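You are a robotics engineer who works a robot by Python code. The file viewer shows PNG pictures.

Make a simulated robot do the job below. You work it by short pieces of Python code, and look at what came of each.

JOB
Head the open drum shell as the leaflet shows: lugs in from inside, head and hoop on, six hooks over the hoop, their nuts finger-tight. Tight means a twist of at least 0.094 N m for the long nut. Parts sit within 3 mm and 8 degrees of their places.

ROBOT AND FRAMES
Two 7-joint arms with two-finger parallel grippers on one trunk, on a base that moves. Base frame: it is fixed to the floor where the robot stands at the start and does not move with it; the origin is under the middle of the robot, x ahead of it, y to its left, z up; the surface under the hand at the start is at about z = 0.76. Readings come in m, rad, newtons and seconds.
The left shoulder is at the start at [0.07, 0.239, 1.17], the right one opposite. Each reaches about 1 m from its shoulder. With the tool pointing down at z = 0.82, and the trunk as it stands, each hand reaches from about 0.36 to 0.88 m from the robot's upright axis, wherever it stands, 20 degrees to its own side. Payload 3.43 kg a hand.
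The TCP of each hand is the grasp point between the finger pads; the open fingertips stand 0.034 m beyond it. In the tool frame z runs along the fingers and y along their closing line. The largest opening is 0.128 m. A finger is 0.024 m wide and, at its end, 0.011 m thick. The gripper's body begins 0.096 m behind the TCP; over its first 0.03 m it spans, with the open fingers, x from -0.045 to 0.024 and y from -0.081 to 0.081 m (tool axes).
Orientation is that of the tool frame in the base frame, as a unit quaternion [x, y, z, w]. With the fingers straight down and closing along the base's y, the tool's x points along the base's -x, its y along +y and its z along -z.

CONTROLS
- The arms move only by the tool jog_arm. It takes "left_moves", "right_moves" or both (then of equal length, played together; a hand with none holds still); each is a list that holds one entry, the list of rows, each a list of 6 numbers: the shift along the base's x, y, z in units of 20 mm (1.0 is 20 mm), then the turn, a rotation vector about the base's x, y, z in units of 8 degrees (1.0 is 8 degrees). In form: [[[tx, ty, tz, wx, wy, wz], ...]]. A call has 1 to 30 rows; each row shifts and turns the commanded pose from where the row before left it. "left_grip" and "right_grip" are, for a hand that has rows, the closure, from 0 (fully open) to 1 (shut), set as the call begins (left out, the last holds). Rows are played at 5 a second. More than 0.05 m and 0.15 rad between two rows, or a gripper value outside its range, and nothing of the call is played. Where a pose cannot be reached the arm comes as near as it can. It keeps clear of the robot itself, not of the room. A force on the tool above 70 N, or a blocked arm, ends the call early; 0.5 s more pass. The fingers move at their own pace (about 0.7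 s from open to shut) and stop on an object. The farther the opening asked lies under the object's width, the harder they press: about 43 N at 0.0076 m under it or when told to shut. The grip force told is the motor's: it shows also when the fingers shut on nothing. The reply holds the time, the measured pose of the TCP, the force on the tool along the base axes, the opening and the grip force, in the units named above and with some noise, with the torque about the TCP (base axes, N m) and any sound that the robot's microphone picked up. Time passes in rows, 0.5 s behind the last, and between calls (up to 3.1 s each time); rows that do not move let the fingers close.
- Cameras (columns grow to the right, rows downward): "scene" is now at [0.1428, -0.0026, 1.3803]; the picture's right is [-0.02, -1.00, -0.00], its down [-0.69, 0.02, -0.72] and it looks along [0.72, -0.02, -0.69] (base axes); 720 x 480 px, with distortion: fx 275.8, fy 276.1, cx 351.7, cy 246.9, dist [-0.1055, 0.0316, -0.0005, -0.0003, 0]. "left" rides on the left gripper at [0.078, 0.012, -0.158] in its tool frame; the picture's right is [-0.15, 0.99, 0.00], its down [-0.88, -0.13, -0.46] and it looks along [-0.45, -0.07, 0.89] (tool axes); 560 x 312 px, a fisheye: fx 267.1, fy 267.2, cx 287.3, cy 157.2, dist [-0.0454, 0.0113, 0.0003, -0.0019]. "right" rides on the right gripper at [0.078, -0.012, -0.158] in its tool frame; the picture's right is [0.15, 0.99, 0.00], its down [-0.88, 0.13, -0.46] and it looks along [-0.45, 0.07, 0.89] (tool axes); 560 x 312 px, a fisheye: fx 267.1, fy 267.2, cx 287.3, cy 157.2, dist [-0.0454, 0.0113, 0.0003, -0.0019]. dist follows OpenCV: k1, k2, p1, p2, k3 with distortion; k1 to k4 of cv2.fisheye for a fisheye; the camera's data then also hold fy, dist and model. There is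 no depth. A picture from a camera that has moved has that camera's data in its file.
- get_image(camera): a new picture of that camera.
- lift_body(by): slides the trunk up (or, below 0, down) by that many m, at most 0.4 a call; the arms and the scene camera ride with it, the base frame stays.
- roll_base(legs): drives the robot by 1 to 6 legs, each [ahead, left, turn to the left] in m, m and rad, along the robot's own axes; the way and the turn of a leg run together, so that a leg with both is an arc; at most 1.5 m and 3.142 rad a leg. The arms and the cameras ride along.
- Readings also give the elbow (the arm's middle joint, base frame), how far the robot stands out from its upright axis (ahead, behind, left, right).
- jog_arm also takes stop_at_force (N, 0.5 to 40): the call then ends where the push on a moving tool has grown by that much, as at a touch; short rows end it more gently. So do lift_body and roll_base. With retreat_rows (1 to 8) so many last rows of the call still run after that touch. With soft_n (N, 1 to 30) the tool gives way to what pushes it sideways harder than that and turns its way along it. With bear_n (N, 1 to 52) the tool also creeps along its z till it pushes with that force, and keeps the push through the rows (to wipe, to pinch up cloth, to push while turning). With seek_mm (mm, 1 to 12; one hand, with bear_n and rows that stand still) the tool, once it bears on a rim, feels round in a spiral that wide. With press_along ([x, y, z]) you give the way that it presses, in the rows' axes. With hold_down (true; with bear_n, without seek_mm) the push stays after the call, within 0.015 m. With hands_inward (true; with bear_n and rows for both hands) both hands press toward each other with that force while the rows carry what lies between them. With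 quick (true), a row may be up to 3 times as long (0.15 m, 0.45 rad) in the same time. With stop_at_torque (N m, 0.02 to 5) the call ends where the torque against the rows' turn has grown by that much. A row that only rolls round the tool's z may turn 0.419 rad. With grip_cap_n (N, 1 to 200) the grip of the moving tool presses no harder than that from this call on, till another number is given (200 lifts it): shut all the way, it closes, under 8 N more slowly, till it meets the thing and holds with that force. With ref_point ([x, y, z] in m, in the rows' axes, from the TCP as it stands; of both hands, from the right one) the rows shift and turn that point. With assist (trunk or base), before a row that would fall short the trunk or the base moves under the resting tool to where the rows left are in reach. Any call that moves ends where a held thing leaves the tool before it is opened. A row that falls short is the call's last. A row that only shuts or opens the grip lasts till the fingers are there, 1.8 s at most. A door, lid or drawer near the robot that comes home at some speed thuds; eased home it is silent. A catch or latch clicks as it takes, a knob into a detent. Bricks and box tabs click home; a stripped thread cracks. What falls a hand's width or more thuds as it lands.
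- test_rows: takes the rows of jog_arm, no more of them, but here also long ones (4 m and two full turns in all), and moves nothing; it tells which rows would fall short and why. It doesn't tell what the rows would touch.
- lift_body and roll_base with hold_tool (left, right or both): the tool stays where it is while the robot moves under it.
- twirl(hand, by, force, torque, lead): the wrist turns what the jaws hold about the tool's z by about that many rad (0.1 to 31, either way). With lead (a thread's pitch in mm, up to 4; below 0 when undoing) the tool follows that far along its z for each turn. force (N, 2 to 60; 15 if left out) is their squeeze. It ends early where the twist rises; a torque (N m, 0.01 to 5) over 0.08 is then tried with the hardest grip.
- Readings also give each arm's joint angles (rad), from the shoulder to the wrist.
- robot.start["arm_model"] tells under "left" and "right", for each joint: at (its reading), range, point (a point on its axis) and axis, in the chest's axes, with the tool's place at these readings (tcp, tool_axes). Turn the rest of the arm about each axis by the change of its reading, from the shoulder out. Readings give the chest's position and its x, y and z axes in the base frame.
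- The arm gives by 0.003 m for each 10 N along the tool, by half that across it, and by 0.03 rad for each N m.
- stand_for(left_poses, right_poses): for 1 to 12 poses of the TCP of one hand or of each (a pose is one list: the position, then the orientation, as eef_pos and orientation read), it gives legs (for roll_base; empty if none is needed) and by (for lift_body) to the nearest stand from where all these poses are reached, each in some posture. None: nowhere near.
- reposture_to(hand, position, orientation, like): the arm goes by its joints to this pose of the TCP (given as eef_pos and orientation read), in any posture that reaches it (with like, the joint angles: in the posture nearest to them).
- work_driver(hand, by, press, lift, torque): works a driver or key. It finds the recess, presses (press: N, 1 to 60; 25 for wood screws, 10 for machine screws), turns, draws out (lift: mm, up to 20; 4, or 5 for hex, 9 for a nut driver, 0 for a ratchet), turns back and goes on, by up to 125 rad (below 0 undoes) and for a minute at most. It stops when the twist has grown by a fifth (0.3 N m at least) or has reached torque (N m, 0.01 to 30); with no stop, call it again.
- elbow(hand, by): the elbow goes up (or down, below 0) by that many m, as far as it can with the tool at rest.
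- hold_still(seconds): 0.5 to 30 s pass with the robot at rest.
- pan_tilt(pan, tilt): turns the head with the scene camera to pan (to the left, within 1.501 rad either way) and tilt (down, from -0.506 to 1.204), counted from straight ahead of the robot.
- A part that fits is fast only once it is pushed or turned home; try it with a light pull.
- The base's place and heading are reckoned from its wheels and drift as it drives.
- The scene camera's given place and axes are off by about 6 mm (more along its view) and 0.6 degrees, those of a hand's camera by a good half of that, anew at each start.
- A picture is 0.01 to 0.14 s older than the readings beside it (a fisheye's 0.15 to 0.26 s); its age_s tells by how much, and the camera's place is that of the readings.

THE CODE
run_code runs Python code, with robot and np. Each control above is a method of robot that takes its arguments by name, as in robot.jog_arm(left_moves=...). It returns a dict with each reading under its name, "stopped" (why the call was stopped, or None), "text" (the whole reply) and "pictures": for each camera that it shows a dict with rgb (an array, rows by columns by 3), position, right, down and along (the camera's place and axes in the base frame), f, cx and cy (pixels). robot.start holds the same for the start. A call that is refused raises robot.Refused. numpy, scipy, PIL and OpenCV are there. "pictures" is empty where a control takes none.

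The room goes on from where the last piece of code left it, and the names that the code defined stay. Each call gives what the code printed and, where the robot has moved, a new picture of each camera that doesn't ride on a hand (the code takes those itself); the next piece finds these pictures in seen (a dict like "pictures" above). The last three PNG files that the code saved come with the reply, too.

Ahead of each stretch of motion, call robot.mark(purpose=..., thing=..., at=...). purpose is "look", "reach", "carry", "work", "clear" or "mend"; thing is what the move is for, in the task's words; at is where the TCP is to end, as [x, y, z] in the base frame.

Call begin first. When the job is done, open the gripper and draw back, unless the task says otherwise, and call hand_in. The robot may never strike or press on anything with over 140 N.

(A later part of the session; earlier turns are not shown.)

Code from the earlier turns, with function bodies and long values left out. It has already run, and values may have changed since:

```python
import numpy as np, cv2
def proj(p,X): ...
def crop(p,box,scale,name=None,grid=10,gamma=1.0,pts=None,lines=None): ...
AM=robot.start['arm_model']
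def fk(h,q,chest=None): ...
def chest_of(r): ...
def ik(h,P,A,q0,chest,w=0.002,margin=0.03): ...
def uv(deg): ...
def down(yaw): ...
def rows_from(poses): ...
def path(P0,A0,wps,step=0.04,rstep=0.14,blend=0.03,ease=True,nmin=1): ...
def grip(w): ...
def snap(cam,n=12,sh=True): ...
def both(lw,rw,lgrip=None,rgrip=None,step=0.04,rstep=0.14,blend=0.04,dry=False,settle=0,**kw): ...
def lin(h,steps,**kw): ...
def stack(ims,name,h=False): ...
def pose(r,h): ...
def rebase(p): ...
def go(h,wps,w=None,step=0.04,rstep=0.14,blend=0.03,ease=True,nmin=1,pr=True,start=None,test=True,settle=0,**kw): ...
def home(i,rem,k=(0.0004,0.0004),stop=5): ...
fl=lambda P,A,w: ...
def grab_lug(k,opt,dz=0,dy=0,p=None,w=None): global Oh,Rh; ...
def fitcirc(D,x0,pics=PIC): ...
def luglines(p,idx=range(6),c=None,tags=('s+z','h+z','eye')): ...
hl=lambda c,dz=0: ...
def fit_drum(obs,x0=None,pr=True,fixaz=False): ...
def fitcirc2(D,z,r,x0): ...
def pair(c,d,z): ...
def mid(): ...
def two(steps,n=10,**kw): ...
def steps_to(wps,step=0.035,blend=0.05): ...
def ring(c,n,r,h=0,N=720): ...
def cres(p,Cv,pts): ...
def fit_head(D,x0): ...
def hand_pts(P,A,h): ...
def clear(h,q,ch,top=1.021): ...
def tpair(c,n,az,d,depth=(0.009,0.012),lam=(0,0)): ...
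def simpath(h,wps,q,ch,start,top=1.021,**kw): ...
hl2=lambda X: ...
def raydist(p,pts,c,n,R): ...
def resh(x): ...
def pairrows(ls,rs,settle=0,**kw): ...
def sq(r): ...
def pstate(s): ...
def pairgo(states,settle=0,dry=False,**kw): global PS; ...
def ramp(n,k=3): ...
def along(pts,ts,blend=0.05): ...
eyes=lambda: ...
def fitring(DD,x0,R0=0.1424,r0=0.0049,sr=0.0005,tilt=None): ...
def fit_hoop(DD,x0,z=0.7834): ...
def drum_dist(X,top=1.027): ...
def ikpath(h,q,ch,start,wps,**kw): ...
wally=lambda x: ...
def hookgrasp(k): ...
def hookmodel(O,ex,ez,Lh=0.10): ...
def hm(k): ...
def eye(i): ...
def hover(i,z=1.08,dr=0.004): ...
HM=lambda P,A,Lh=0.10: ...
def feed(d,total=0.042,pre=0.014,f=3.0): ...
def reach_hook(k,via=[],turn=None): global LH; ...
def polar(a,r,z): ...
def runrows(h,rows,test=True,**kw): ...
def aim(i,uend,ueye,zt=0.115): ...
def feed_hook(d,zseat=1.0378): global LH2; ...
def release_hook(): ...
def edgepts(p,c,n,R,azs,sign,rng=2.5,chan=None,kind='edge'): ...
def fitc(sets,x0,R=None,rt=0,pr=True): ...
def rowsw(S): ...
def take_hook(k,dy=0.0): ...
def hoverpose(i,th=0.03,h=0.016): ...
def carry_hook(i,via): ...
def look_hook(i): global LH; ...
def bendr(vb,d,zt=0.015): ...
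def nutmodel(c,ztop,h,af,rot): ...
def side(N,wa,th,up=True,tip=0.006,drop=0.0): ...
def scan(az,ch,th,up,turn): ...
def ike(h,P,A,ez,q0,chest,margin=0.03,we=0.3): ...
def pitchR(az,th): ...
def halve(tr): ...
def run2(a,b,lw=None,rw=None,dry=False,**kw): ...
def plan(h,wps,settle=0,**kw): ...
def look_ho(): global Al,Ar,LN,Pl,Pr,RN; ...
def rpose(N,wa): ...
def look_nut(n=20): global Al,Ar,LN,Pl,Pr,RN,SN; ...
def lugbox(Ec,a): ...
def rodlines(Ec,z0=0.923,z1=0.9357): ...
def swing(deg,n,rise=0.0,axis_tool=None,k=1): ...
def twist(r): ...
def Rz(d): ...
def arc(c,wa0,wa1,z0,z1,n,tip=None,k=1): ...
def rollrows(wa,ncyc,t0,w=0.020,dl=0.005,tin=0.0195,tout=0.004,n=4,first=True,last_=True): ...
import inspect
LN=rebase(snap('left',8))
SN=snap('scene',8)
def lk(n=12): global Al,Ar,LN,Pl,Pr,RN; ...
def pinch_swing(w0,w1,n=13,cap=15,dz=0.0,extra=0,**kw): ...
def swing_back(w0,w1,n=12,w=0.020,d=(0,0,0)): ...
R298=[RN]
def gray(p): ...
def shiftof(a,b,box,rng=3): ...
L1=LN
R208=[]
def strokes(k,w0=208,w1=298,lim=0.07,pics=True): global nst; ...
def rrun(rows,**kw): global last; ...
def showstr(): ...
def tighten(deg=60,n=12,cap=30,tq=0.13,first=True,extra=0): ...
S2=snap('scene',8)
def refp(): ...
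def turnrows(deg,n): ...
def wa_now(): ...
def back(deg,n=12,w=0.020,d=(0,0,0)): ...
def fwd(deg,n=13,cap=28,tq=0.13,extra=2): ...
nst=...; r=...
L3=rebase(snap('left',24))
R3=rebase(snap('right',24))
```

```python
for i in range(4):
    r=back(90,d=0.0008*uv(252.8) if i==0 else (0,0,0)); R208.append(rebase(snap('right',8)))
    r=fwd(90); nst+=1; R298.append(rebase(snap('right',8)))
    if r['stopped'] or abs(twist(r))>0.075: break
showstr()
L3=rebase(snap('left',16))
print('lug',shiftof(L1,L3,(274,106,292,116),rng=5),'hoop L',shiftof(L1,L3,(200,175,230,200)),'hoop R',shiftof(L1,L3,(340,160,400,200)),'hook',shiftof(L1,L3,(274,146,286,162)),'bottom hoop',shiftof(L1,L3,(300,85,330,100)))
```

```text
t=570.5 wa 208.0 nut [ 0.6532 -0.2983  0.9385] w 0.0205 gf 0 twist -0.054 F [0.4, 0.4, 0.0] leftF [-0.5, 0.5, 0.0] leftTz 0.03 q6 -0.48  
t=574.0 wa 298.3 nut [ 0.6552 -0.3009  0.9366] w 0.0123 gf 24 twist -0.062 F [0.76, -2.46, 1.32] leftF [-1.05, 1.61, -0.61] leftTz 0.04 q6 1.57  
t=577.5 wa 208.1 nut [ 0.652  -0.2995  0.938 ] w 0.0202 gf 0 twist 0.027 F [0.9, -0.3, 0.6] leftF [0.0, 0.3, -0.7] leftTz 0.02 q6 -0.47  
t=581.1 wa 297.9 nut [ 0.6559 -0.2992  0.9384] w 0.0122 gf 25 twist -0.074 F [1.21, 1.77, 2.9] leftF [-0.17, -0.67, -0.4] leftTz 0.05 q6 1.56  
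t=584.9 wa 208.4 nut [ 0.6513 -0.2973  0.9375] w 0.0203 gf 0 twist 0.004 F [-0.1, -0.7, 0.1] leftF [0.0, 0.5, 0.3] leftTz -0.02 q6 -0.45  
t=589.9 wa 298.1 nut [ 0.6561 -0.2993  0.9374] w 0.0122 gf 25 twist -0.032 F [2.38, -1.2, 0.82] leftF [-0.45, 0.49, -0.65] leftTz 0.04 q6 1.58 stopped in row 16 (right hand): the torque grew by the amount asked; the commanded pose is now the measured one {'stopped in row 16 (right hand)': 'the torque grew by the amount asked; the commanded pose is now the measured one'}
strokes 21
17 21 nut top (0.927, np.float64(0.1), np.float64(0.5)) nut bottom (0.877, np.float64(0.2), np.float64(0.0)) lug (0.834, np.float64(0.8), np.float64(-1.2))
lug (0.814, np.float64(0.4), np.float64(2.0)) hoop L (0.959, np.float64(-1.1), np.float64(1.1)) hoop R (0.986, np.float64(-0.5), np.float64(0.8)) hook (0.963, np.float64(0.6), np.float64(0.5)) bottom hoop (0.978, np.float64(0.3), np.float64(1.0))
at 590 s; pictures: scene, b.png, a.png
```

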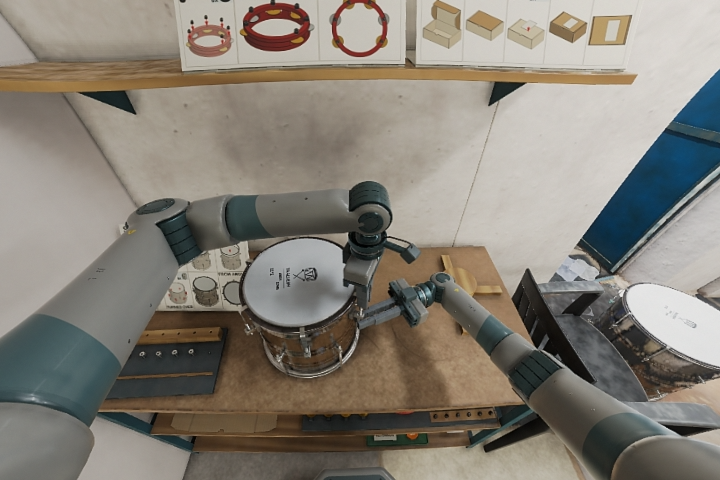

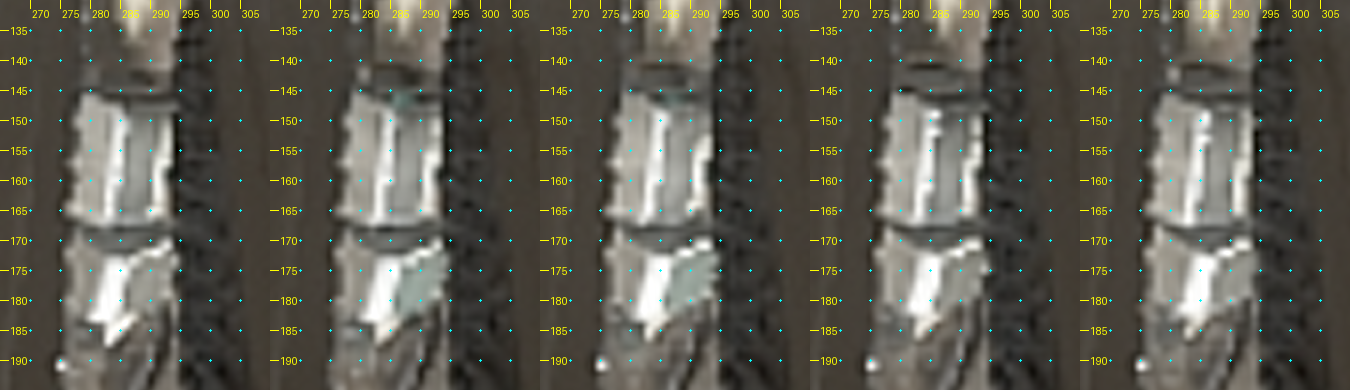

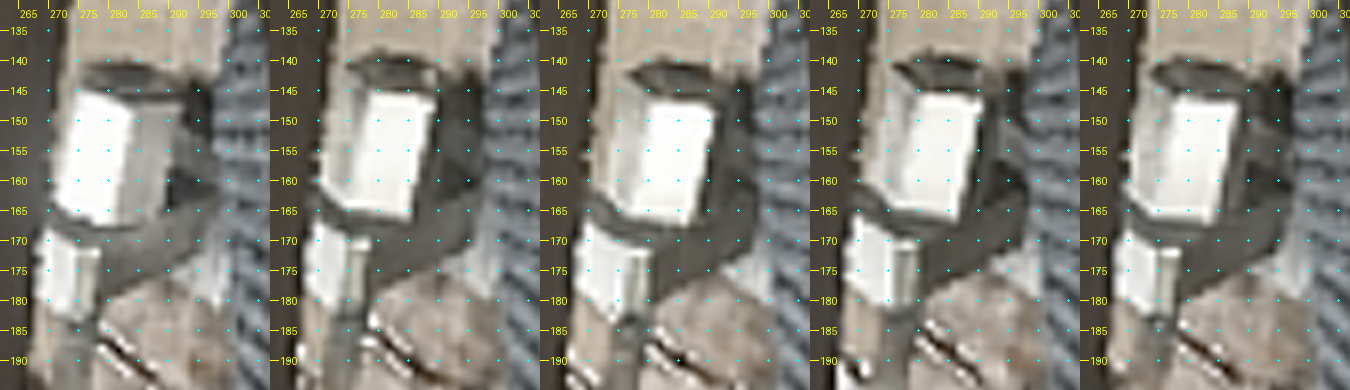

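```python
def fwd(deg,n=13,cap=28,tq=None,extra=2):
    kw=dict(stop_at_torque=tq) if tq else {}
    return rrun([[0.]*6]+turnrows(deg,n)+[[0.]*6]*extra,right_grip=1.0,grip_cap_n=cap,ref_point=refp(),**kw)
for i in range(2):
    r=back(60,n=8)
    r=fwd(60,n=10,tq=0.2); nst+=1; R298.append(rebase(snap('right',8))); print('   ',r['right_ft_torque'],r['right_ft_force'],r['left_ft_torque'])
    if r['stopped'] or abs(twist(r))>0.13: break
showstr()
L3=rebase(snap('left',16))
print('lug',shiftof(L1,L3,(274,106,292,116),rng=5),'hoop L',shiftof(L1,L3,(200,175,230,200)),'hoop R',shiftof(L1,L3,(340,160,400,200)),'hook',shiftof(L1,L3,(274,146,286,162)),'bottom hoop',shiftof(L1,L3,(300,85,330,100)))
```

```text
t=592.6 wa 238.1 nut [ 0.6524 -0.2995  0.9391] w 0.0202 gf 0 twist -0.054 F [-0.3, -0.2, 0.4] leftF [-0.1, -0.2, 0.2] leftTz 0.01 q6 0.33  
t=595.7 wa 298.0 nut [ 0.6559 -0.3013  0.9377] w 0.0123 gf 25 twist -0.124 F [0.8, -1.92, 1.69] leftF [-0.97, -1.01, -0.75] leftTz 0.12 q6 1.57  
    [0.16, -0.02, -0.12] [1.4, -2.1, 2.3] [0.06, -0.08, 0.12]
t=598.4 wa 238.0 nut [ 0.6521 -0.2999  0.9385] w 0.0204 gf 0 twist -0.006 F [-0.5, -1.1, 0.5] leftF [-0.3, -0.4, -0.8] leftTz 0.03 q6 0.34  
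t=602.0 wa 297.8 nut [ 0.6546 -0.3006  0.9395] w 0.0132 gf 26 twist -0.031 F [1.46, -1.97, 0.36] leftF [-0.92, -1.17, -0.88] leftTz 0.07 q6 1.56 stopped in row 13 (right hand): the torque grew by the amount asked; the commanded pose is now the measured one {'stopped in row 13 (right hand)': 'the torque grew by the amount asked; the commanded pose is now the measured one'}
    [-0.02, -0.07, -0.04] [0.5, -0.7, 0.4] [0.02, 0.02, 0.07]
strokes 23
19 23 nut top (0.567, np.float64(1.2), np.float64(-1.9)) nut bottom (0.857, np.float64(-0.2), np.float64(-1.4)) lug (0.924, np.float64(0.4), np.float64(-1.5))
lug (0.827, np.float64(1.0), np.float64(1.7)) hoop L (0.962, np.float64(-0.6), np.float64(0.7)) hoop R (0.986, np.float64(-0.3), np.float64(0.9)) hook (0.965, np.float64(0.5), np.float64(0.5)) bottom hoop (0.96, np.float64(-1.5), np.float64(0.3))
at 602 s; pictures: scene, b.png, a.png
```

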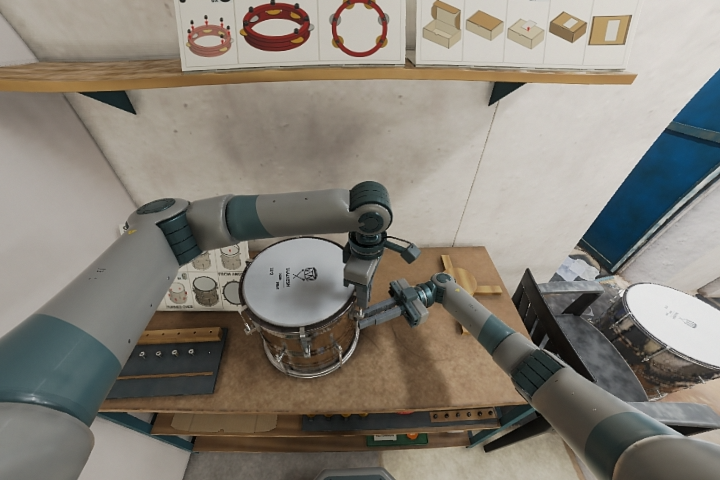

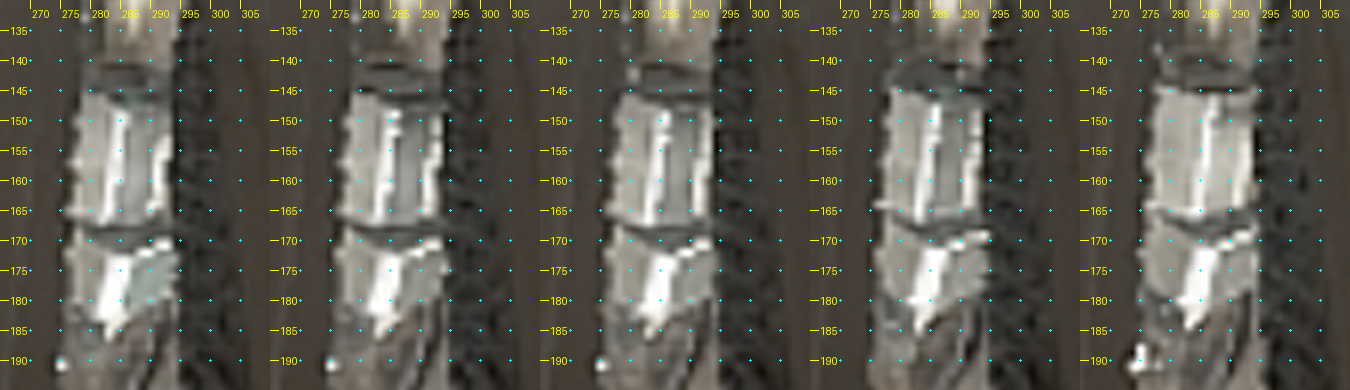

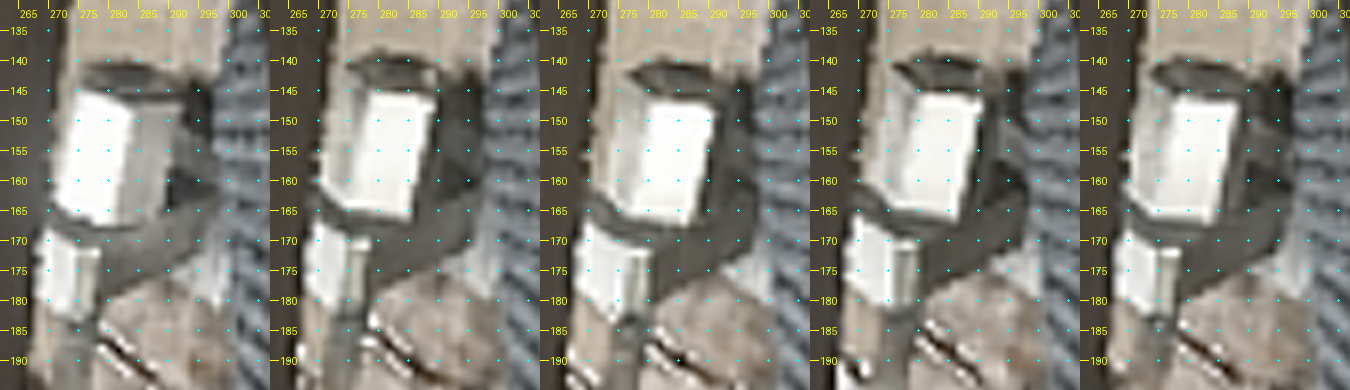

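```python
S3=snap('scene',24)
print('table',shiftof(SN,S3,(130,325,230,395)))
for a in range(12,372,60):
    u=proj(S3,polar(a+30,0.1495,1.021))[0]; b=(int(u[0])-8,int(u[1])-8,int(u[0])+8,int(u[1])+8)
    u2=proj(S3,polar(a+0.8,0.158,0.94))[0]; b2=(int(u2[0])-6,int(u2[1])-8,int(u2[0])+6,int(u2[1])+8)
    print(a+30,'hoop',shiftof(SN,S3,b),a,'lug',shiftof(SN,S3,b2))
stack([crop(SN,(230,225,390,390),5,grid=20,gamma=0.8),crop(S3,(230,225,390,390),5,grid=20,gamma=0.8)],'b.png',h=True)
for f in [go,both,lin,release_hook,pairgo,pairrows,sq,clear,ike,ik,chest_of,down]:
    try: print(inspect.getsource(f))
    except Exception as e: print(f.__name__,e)
```

```text
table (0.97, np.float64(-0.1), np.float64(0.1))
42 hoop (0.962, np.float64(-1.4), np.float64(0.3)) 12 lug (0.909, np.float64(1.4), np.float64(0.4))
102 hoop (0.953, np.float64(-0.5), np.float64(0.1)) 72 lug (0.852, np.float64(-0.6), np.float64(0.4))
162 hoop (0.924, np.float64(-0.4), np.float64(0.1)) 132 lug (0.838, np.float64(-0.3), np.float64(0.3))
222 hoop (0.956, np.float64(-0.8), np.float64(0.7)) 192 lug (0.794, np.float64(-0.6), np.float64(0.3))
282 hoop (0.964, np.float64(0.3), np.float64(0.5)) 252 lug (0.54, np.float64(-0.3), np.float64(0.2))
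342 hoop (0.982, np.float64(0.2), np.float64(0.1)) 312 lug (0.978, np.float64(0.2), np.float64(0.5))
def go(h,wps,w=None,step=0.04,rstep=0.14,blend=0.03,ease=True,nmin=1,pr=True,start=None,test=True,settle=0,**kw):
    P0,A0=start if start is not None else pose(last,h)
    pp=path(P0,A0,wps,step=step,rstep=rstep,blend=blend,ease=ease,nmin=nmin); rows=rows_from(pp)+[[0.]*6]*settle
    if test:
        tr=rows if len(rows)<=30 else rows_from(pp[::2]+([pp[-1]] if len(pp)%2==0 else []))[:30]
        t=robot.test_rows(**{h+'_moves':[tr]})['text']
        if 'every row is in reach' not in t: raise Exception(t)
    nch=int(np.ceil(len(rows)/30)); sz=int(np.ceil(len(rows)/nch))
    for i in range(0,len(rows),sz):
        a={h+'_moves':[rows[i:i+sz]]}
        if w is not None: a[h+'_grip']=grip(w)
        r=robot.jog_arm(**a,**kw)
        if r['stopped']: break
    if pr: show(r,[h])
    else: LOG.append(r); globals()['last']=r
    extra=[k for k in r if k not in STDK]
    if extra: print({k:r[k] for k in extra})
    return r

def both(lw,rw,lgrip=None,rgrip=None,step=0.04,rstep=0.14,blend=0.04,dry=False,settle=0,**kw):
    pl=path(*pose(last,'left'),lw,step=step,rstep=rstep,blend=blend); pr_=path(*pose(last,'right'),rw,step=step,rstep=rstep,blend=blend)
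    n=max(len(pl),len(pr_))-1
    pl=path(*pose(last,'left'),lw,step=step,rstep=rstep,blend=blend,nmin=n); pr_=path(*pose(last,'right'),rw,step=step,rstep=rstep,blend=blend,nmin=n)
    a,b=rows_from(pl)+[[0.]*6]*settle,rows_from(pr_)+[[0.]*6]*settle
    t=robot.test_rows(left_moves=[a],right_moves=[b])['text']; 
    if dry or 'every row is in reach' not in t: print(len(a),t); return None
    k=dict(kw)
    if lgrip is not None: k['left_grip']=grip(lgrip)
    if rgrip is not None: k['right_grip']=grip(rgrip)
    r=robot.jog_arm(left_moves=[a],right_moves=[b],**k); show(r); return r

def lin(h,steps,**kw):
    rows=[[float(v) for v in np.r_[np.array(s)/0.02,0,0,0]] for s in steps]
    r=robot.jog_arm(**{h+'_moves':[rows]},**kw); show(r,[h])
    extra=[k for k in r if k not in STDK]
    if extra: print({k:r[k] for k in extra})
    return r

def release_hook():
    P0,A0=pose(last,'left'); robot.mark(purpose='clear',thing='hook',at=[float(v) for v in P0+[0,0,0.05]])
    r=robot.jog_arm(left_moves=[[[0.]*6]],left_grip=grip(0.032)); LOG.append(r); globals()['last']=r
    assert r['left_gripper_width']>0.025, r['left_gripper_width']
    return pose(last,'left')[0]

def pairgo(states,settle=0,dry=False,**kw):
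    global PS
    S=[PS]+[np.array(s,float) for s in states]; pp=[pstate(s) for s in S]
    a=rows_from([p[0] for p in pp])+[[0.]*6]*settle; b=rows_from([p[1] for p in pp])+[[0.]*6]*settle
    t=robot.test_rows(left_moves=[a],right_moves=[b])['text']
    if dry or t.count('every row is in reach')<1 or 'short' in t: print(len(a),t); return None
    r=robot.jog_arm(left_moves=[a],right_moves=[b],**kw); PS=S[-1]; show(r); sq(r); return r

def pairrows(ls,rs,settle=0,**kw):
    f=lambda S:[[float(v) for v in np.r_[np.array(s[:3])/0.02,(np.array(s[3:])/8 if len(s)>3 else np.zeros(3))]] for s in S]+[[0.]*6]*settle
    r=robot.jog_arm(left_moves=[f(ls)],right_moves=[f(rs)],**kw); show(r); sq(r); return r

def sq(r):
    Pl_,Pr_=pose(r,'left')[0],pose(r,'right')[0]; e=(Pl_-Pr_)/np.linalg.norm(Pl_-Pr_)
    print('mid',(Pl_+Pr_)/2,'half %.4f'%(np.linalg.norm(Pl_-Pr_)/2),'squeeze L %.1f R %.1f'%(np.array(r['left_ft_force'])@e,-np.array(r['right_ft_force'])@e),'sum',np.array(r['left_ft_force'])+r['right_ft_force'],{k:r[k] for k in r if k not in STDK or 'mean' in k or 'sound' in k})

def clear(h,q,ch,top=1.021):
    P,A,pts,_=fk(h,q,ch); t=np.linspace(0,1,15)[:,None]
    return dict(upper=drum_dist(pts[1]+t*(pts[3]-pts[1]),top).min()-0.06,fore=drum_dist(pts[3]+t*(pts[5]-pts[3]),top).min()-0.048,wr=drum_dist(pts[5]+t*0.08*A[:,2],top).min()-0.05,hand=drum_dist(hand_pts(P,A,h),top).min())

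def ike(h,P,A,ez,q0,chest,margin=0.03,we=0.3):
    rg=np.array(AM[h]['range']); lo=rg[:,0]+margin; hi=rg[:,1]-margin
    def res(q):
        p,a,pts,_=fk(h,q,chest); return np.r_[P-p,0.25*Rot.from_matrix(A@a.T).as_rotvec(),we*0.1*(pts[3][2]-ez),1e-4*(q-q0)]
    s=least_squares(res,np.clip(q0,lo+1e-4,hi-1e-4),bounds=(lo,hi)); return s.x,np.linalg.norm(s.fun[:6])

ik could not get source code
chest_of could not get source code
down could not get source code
at 602 s; pictures: b.png
```

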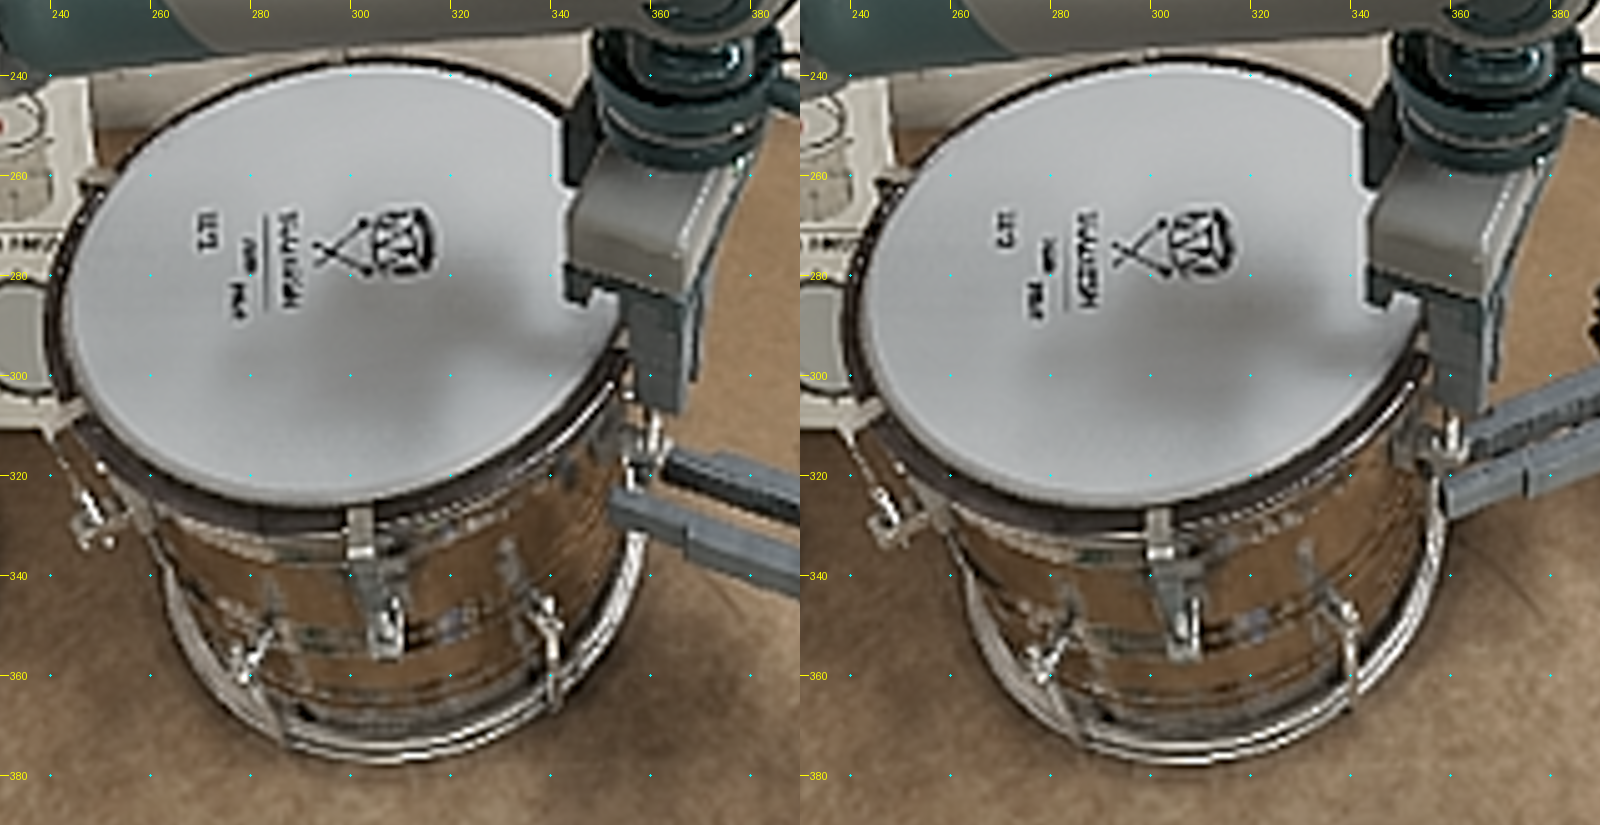

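```python
ZQ=0.96; LEAN=25
def sqL(c,az,g):
    A=pitchR(az,90+LEAN); return np.r_[c[:2],ZQ]+(0.1332+g)*uv(az)-0.034*A[:,2]-0.012*A[:,0],A
def sqR(c,az,g):
    A=pitchR(az+180,0); return np.r_[c[:2],ZQ]+(0.1335+g+0.034)*uv(az),A
def pol(c,a,r,z): return np.r_[c[:2],z]+r*uv(a)
CQ=np.array([0.699,-0.1475,0])
def to_squeeze(c,a0=222.8,g=0.004):
    Pl0,Al0=pose(last,'left'); Pr0,Ar0=pose(last,'right')
    PL,AL=sqL(c,a0-180,g); PR,AR_=sqR(c,a0,g)
    up=PL-AL[:,2]*(1.088-PL[2])/np.cos(np.radians(LEAN))
    a=plan('left',[(np.r_[Pl0[:2],1.088],Al0),(up,AL),(PL,AL)],blend=0.025)
    w=wa_now()
    b=plan('right',[(Pr0-0.035*Ar0[:,2],Ar0),(pol(c,a0+28,0.228,0.935),pitchR(a0+35+180,0)),(pol(c,a0,0.205,ZQ),AR_),(PR,AR_)],blend=0.02,nmin=len(a))
    a=plan('left',[(np.r_[Pl0[:2],1.088],Al0),(up,AL),(PL,AL)],blend=0.025,nmin=len(b))
    return a,b
a,b=to_squeeze(CQ); print(len(a),len(b)); run2(a,b,dry=True)
ch=chest_of(last); ql=np.array(last['left_joint angles']); qr=np.array(last['right_joint angles'])
print(AM['left']['range'])
for az in (42.8,72.8,102.8):
    q,e=ik('left',*sqL(CQ,az,0),ql,ch)[:2]; P,A,pts,_=fk('left',q,ch); print(az,np.round(q,2),e,pts[3],pts[5],{k:round(v,3) for k,v in clear('left',q,ch,1.03).items()}); ql=q
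for az in (222.8,252.8,282.8):
    q,e=ik('right',*sqR(CQ,az,0),qr,ch)[:2]; P,A,pts,_=fk('right',q,ch); print(az,np.round(q,2),e,pts[3],pts[5],{k:round(v,3) for k,v in clear('right',q,ch,1.03).items()}); qr=q
```

```text
15 15
15 every row is in reach
[[-1.15192, 2.96706], [-0.40143, 2.56563], [-2.56563, 2.56563], [0.03491, 2.51327], [-2.86234, 2.86234], [-2.00713, 2.00713], [-3.00197, 3.00197]]
42.8 [ 1.32  0.39 -1.39  0.79  1.73 -1.69  1.04] 4.573963795635632e-06 [0.5595 0.0941 1.2416] [0.8885 0.0279 1.1996] {'upper': np.float64(0.193), 'fore': np.float64(0.15), 'wr': np.float64(0.078), 'hand': np.float64(0.065)}
72.8 [ 1.21  0.76 -1.32  1.36  1.75 -1.44  1.7 ] 8.155940523565595e-07 [0.4625 0.2242 1.2277] [0.7754 0.0992 1.1996] {'upper': np.float64(0.297), 'fore': np.float64(0.159), 'wr': np.float64(0.078), 'hand': np.float64(0.065)}
102.8 [ 1.11  1.04 -1.33  1.85  1.59 -1.15  2.42] 4.170359824316415e-06 [0.3648 0.2949 1.2358] [0.6418 0.1043 1.1996] {'upper': np.float64(0.377), 'fore': np.float64(0.159), 'wr': np.float64(0.078), 'hand': np.float64(0.065)}
222.8 [ 0.11  0.54 -1.11  2.12 -1.08 -0.55  1.38] 1.2851586500412338e-05 [ 0.3002 -0.7439  0.9579] [ 0.403  -0.4218  0.96  ] {'upper': np.float64(0.472), 'fore': np.float64(0.193), 'wr': np.float64(0.116), 'hand': np.float64(0.101)}
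252.8 [ 0.19  0.61 -0.71  1.85 -1.02  0.43  1.6 ] 2.2591947898768883e-06 [ 0.3407 -0.7711  0.9834] [ 0.5798 -0.533   0.96  ] {'upper': np.float64(0.473), 'fore': np.float64(0.182), 'wr': np.float64(0.101), 'hand': np.float64(0.089)}
282.8 [ 0.62  0.43 -0.76  1.16 -0.83  1.27  1.44] 0.00016382745873805355 [ 0.4908 -0.6877  1.0254] [ 0.7884 -0.5409  0.9601] {'upper': np.float64(0.354), 'fore': np.float64(0.193), 'wr': np.float64(0.116), 'hand': np.float64(0.101)}
at 602 s; pictures: scene
```

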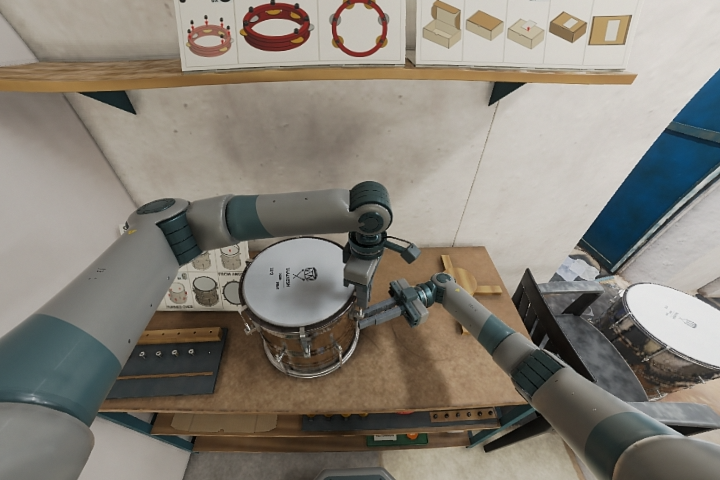

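```python
def to_squeeze(c,a0=222.8,g=0.004):
    Pl0,Al0=pose(last,'left'); Pr0,Ar0=pose(last,'right')
    PL,AL=sqL(c,a0-180,g); PR,AR_=sqR(c,a0,g)
    up=PL-AL[:,2]*(1.092-PL[2])/np.cos(np.radians(LEAN))
    a=plan('left',[(np.r_[Pl0[:2],1.092],Al0),(up,AL)],blend=0.025)+rows_from(path(up,AL,[(PL,AL)],step=0.025))
    b=plan('right',[(Pr0-0.04*Ar0[:,2],Ar0),(pol(c,a0+28,0.230,0.935),pitchR(a0+35+180,0)),(pol(c,a0,0.205,ZQ),AR_),(PR,AR_)],blend=0.02,nmin=len(a))
    return a,b
def seq_squeeze(c,a0=222.8,g=0.004):
    a,b=to_squeeze(c,a0,g)
    robot.mark(purpose='reach',thing='drum shell',at=[float(v) for v in sqR(c,a0,g)[0]])
    return run2([[0.]*6]+a+[[0.]*6],[[0.]*6]+b+[[0.]*6],lw=0.03,rw=0.021)
r=seq_squeeze(CQ)
print(pose(r,'left')[0]-sqL(CQ,42.8,0.004)[0],pose(r,'right')[0]-sqR(CQ,222.8,0.004)[0])
LN=rebase(snap('left',8)); RN=rebase(snap('right',8))
stack([crop(LN,(140,40,440,260),3,grid=50,gamma=0.8),crop(RN,(140,60,440,260),3,grid=50,gamma=0.8)],'a.png')
```

```text
t=607.8 stop=None
 left P=[ 0.8192 -0.0363  0.986 ] z=[-0.308 -0.29  -0.906] x=[-0.669 -0.611  0.423] F=[0.2, -0.1, -0.2] T=[0.0, -0.01, 0.01] w=0.0304 gf=0.1 q=[1.302, 0.393, -1.321, 0.803, 1.669, -1.717, 1.045] elb=[0.5582, 0.095, 1.2342]
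 right P=[ 0.5715 -0.2641  0.9606] z=[ 0.735  0.678 -0.003] x=[-0.004 -0.    -1.   ] F=[0.7, 0.2, -0.2] T=[0.06, 0.0, 0.01] w=0.0211 gf=0.1 q=[0.087, 0.541, -1.101, 2.142, -1.073, -0.55, 1.36] elb=[0.2916, -0.7436, 0.9562]
[0.001  0.0009 0.0002] [-0.0017 -0.0001  0.0006]
at 608 s; pictures: scene, a.png
```

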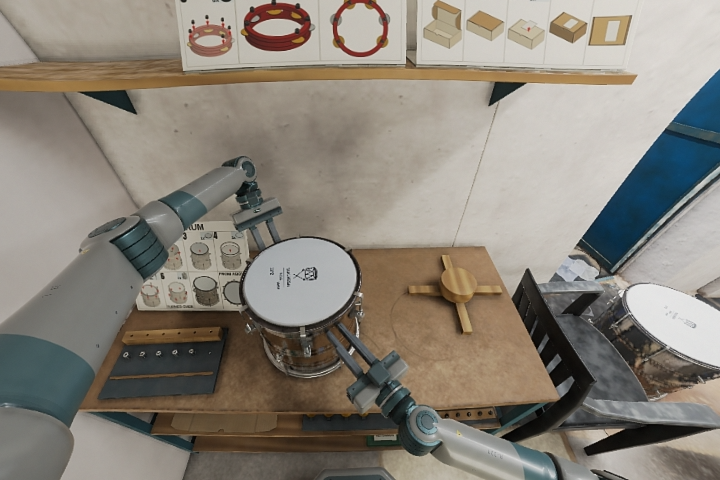

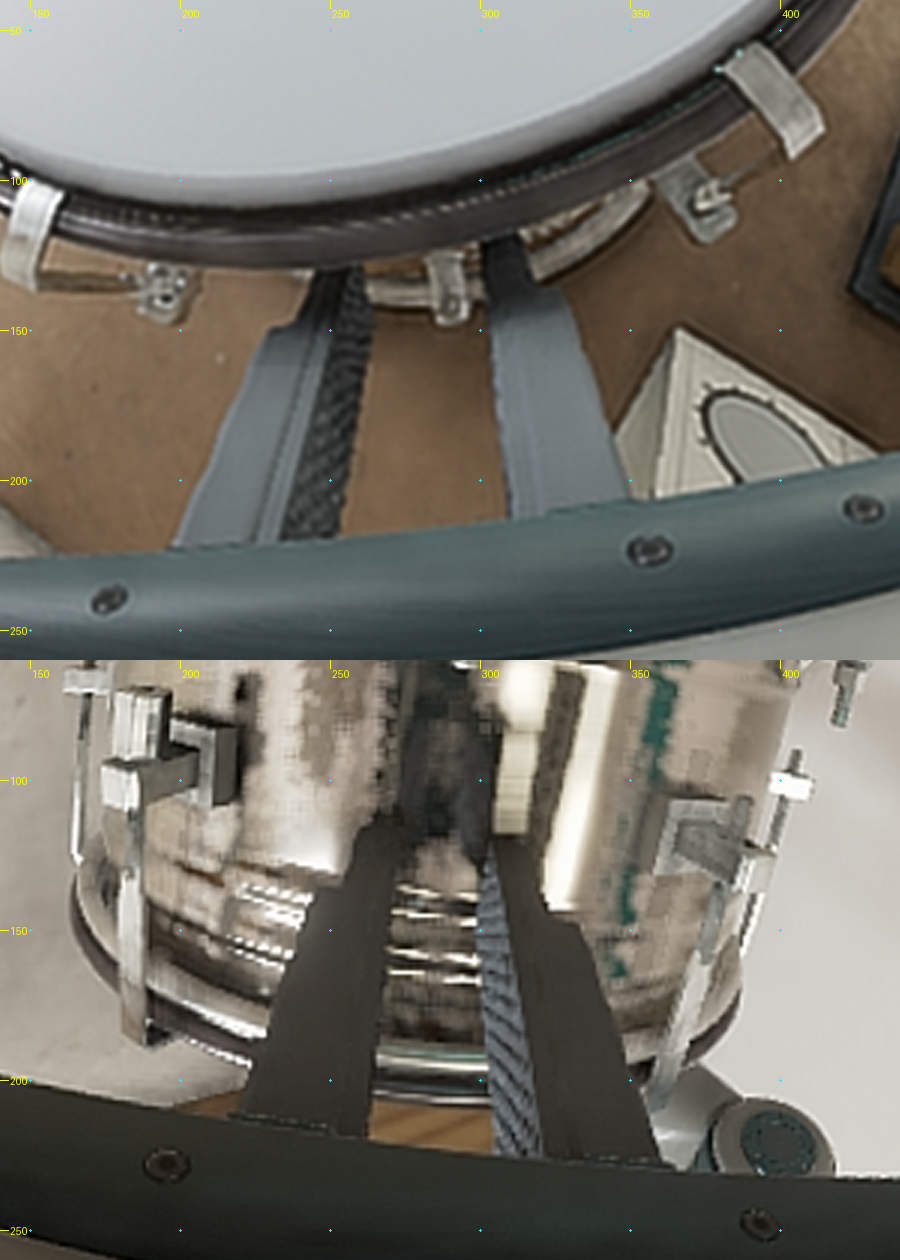

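```python
RN=rebase(snap('right',24)); crop(RN,(160,55,235,200),7,name='a.png',grid=10,gamma=0.7)
robot.mark(purpose='work',thing='drum shell',at=[float(v) for v in sqR(CQ,282.8,-0.005)[0]])
e=uv(42.8)
r=pairrows([-0.003*e]*3,[0.0035*e]*3,settle=2)
```

```text
t=608.8 stop=None
 left P=[ 0.8159 -0.038   0.9876] z=[-0.296 -0.28  -0.913] x=[-0.67  -0.62   0.407] F=[10.8, 10.6, 0.0] T=[0.23, -0.29, 0.12] w=0.0309 gf=1.6 q=[1.297, 0.414, -1.318, 0.859, 1.662, -1.703, 1.086] elb=[0.5525, 0.1046, 1.2332]
 right P=[ 0.5754 -0.2616  0.9599] z=[ 0.735  0.678 -0.001] x=[-0.002  0.001 -1.   ] F=[-11.7, -12.8, 0.5] T=[0.07, -0.09, -0.03] w=0.0211 gf=0.1 q=[0.089, 0.534, -1.098, 2.131, -1.073, -0.545, 1.36] elb=[0.2905, -0.7432, 0.9527]
mid [ 0.6957 -0.1498  0.9737] half 0.1648 squeeze L 15.1 R 17.2 sum [-0.9 -2.2  0.5] {'left_mean force': [11.61, 9.01, 0.03], 'right_mean force': [-11.61, -13.03, 0.81]}
at 609 s; pictures: scene, a.png
```

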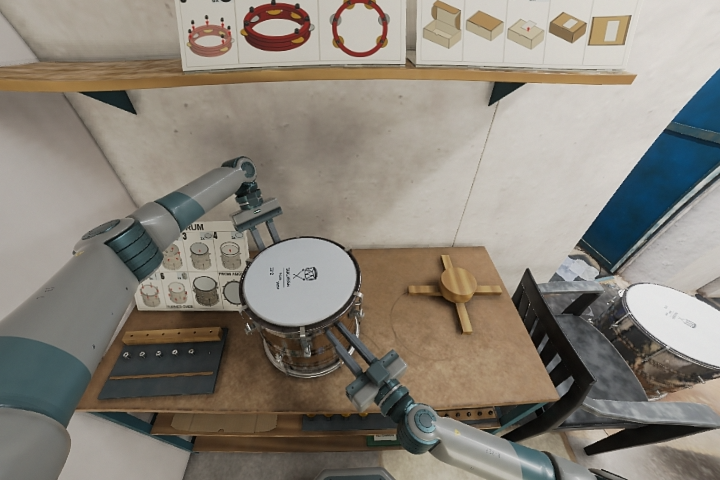

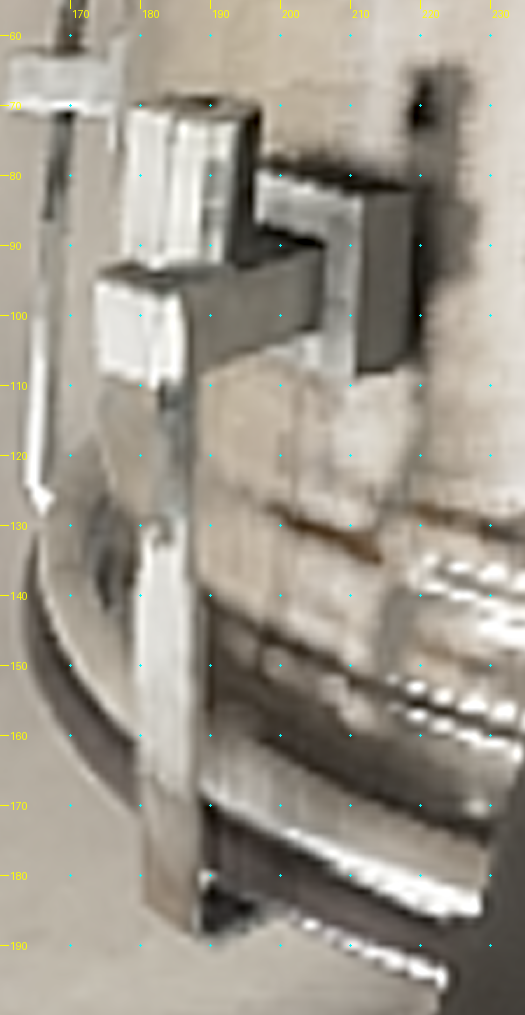

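```python
def rows2(pp): return rows_from([(P+0.0015*A[:,2],A) for P,A in pp])
def turn_drum(c,gl0,gr0,gl1,gr1,a0=222.8,deg=60,n=16,npre=2,settle=2,c1=None):
    c1=c if c1 is None else c1
    S=[(c,a0,gl0+(gl1-gl0)*t,gr0+(gr1-gr0)*t) for t in np.linspace(0,1,npre+1)]+[(c,a0,gl1,gr1)]+[(c+(c1-c)*t,a0+deg*t,gl1,gr1) for t in ramp(n,3)]
    a=rows2([sqL(cc,az-180,gl) for cc,az,gl,gr in S])+[[0.]*6]*settle; b=rows2([sqR(cc,az,gr) for cc,az,gl,gr in S])+[[0.]*6]*settle
    r=run2(a,b); sq(r); return r
SA=snap('scene',12)
r=turn_drum(CQ,-0.004,-0.005,-0.0065,-0.0075)
SB=snap('scene',24)
stack([crop(SA,(220,215,390,390),5,grid=20,gamma=0.8),crop(SB,(220,215,390,390),5,grid=20,gamma=0.8)],'b.png',h=True)
LN=rebase(snap('left',8)); RN=rebase(snap('right',16))
stack([crop(LN,(140,40,440,260),3,grid=50,gamma=0.8),crop(RN,(140,40,440,240),3,grid=50,gamma=0.8)],'a.png')
```

```text
t=613.6 stop=None
 left P=[0.6637 0.0095 0.9868] z=[ 0.106 -0.389 -0.915] x=[ 0.216 -0.89   0.403] F=[1.6, 18.8, -0.4] T=[0.52, 0.0, 0.45] w=0.0310 gf=2.9 q=[1.044, 1.031, -1.22, 1.881, 1.529, -1.206, 2.47] elb=[0.3608, 0.2941, 1.2229]
 right P=[ 0.7361 -0.3102  0.9582] z=[-0.212  0.977  0.001] x=[-0.001  0.001 -1.   ] F=[0.2, -20.8, 1.1] T=[0.16, -0.14, -0.12] w=0.0204 gf=0.0 q=[0.63, 0.463, -0.815, 1.196, -0.773, 1.225, 1.424] elb=[0.4916, -0.6995, 1.0307]
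mid [ 0.6999 -0.1503  0.9725] half 0.1645 squeeze L 17.9 R 20.2 sum [ 1.8 -2.   0.7] {'left_mean force': [0.6, 19.67, -0.57], 'right_mean force': [-0.91, -20.9, 1.85]}
at 614 s; pictures: scene, b.png, a.png
```

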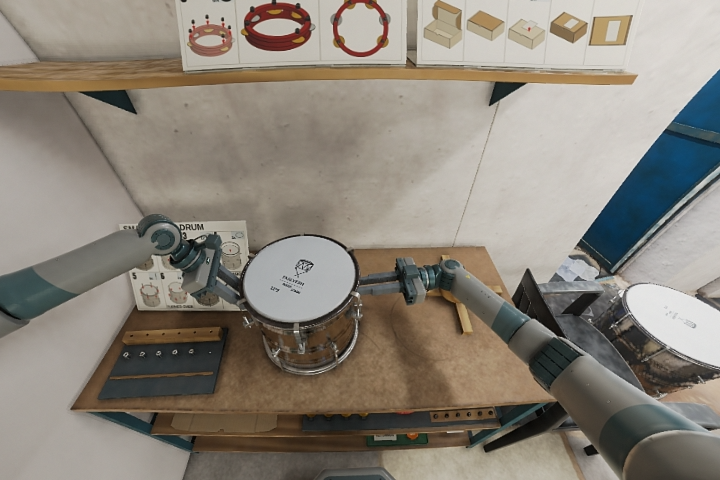

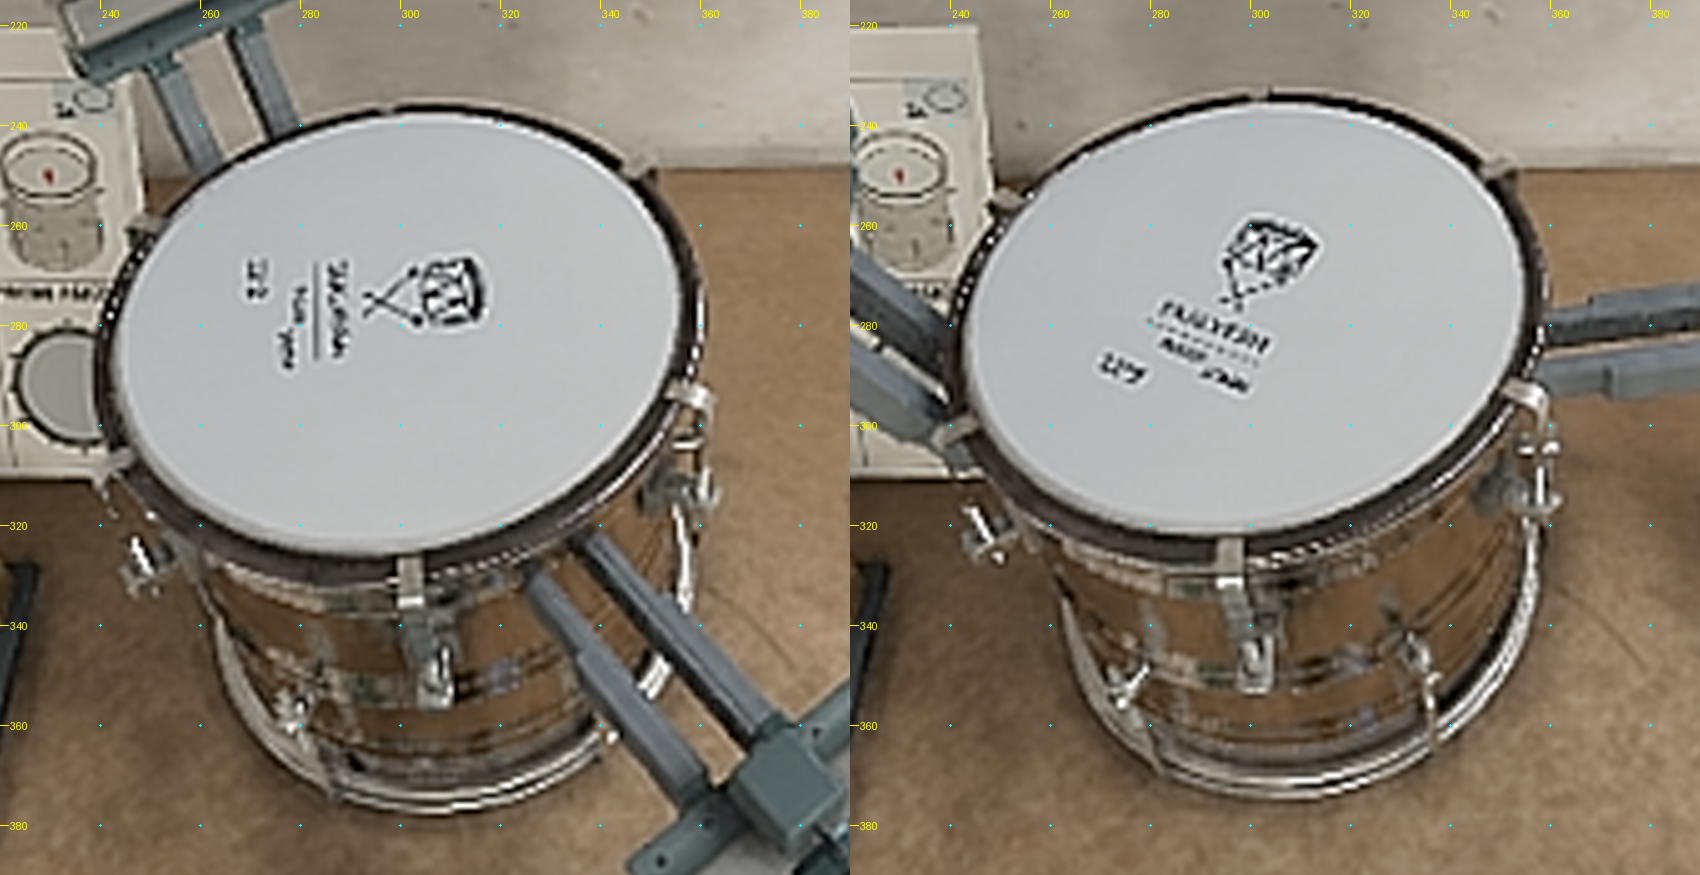

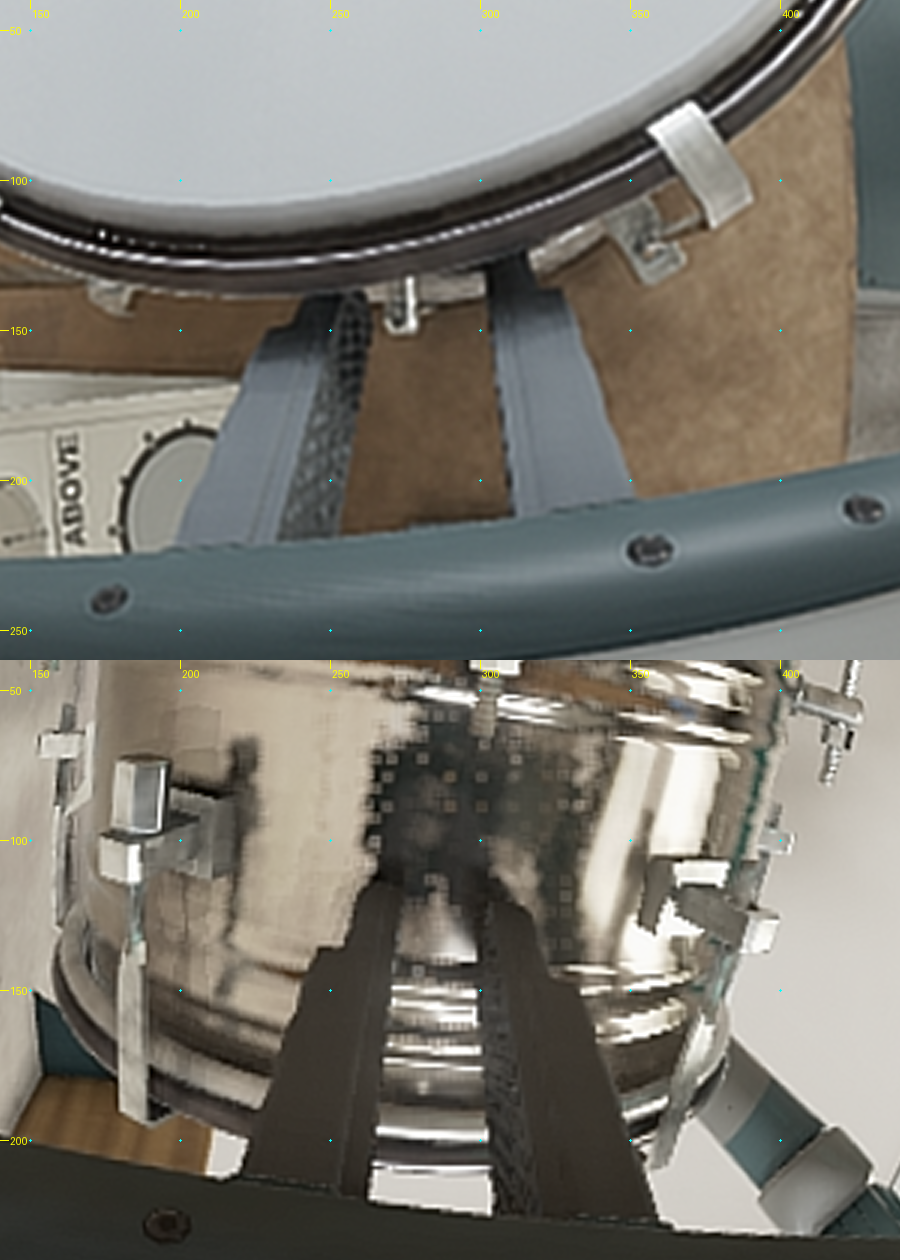

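```python
from scipy.optimize import minimize
from scipy.ndimage import map_coordinates, gaussian_filter
def samp(p,X,sig=0.6):
    g=gaussian_filter(gray(p),sig); u=proj(p,X); return map_coordinates(g,[u[:,1],u[:,0]],order=1)
def drum_pts(c,az):
    pts=[]
    for r_ in np.arange(0.0,0.075,0.002):
        for a in np.arange(0,360,max(1.5,np.degrees(0.002/max(r_,1e-3)))): pts.append((r_,a,1.030))
    for r_ in np.arange(0.126,0.1481,0.002):
        for a in np.arange(0,360,1.0): pts.append((r_,a,1.027))
    return np.array(pts)
DP=drum_pts(0,0)
def world(c,az,D=DP): t=np.radians(D[:,1]+az); return np.c_[c[0]+D[:,0]*np.cos(t),c[1]+D[:,0]*np.sin(t),D[:,2]]
def regdrum(p0,c0,az0,p1,c1,az1):
    T=samp(p0,world(c0,az0)); g=gaussian_filter(gray(p1),0.6)
    def f(x):
        u=proj(p1,world(x[:2]/1000,x[2])); v=map_coordinates(g,[u[:,1],u[:,0]],order=1); return -np.corrcoef(T,v)[0,1]
    best=min((minimize(f,[c1[0]*1000,c1[1]*1000,az1+d],method='Nelder-Mead',options=dict(initial_simplex=np.array([c1[0]*1000,c1[1]*1000,az1+d])+np.r_[np.zeros((1,3)),np.diag([3,3,2.])],xatol=0.02,fatol=1e-6)) for d in (-4,0)),key=lambda s:s.fun)
    return np.r_[best.x[:2]/1000,0],best.x[2],-best.fun
# reference: the drum as it stood when nut 1 was fitted
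C0=np.array([0.6985,-0.1485,0]); SREF=SN
print('before squeeze',regdrum(SREF,C0,12.8,S3,C0,12.8)); print('squeezed',regdrum(SREF,C0,12.8,SA,C0,12.8))
c2,az2,cc=regdrum(SREF,C0,12.8,SB,C0+[0.005,0,0],70); print(c2,az2,cc)
def drumlines(c,az):
    L=[[pol(c,a,0.1495,1.021) for a in range(0,361,5)]]
    for i in range(6): L+=lugbox(pol(c,az+60*i,0.1582,0),az+60*i)+[[pol(c,az+60*i,0.138,1.027),pol(c,az+60*i,0.160,1.027),pol(c,az+60*i,0.1582,0.923)]]
    return L
stack([crop(SREF,(220,215,390,390),5,grid=20,gamma=0.8,lines=drumlines(C0,12.8)),crop(SB,(220,215,390,390),5,grid=20,gamma=0.8,lines=drumlines(c2,az2))],'b.png',h=True)
stack([crop(RN,(160,55,235,200),6,grid=10,gamma=0.7,lines=drumlines(c2,az2)),crop(RN,(340,80,415,225),6,grid=10,gamma=0.7,lines=drumlines(c2,az2))],'a.png',h=True)
```

```text
before squeeze (array([ 0.6988, -0.1478,  0.    ]), np.float64(12.541870122157583), np.float64(0.984795937650678))
squeezed (array([ 0.6986, -0.1481,  0.    ]), np.float64(12.74790398613061), np.float64(0.8074101049948974))
[ 0.7065 -0.1455  0.    ] 68.25857670144333 0.76312046616485
at 614 s; pictures: b.png, a.png
```

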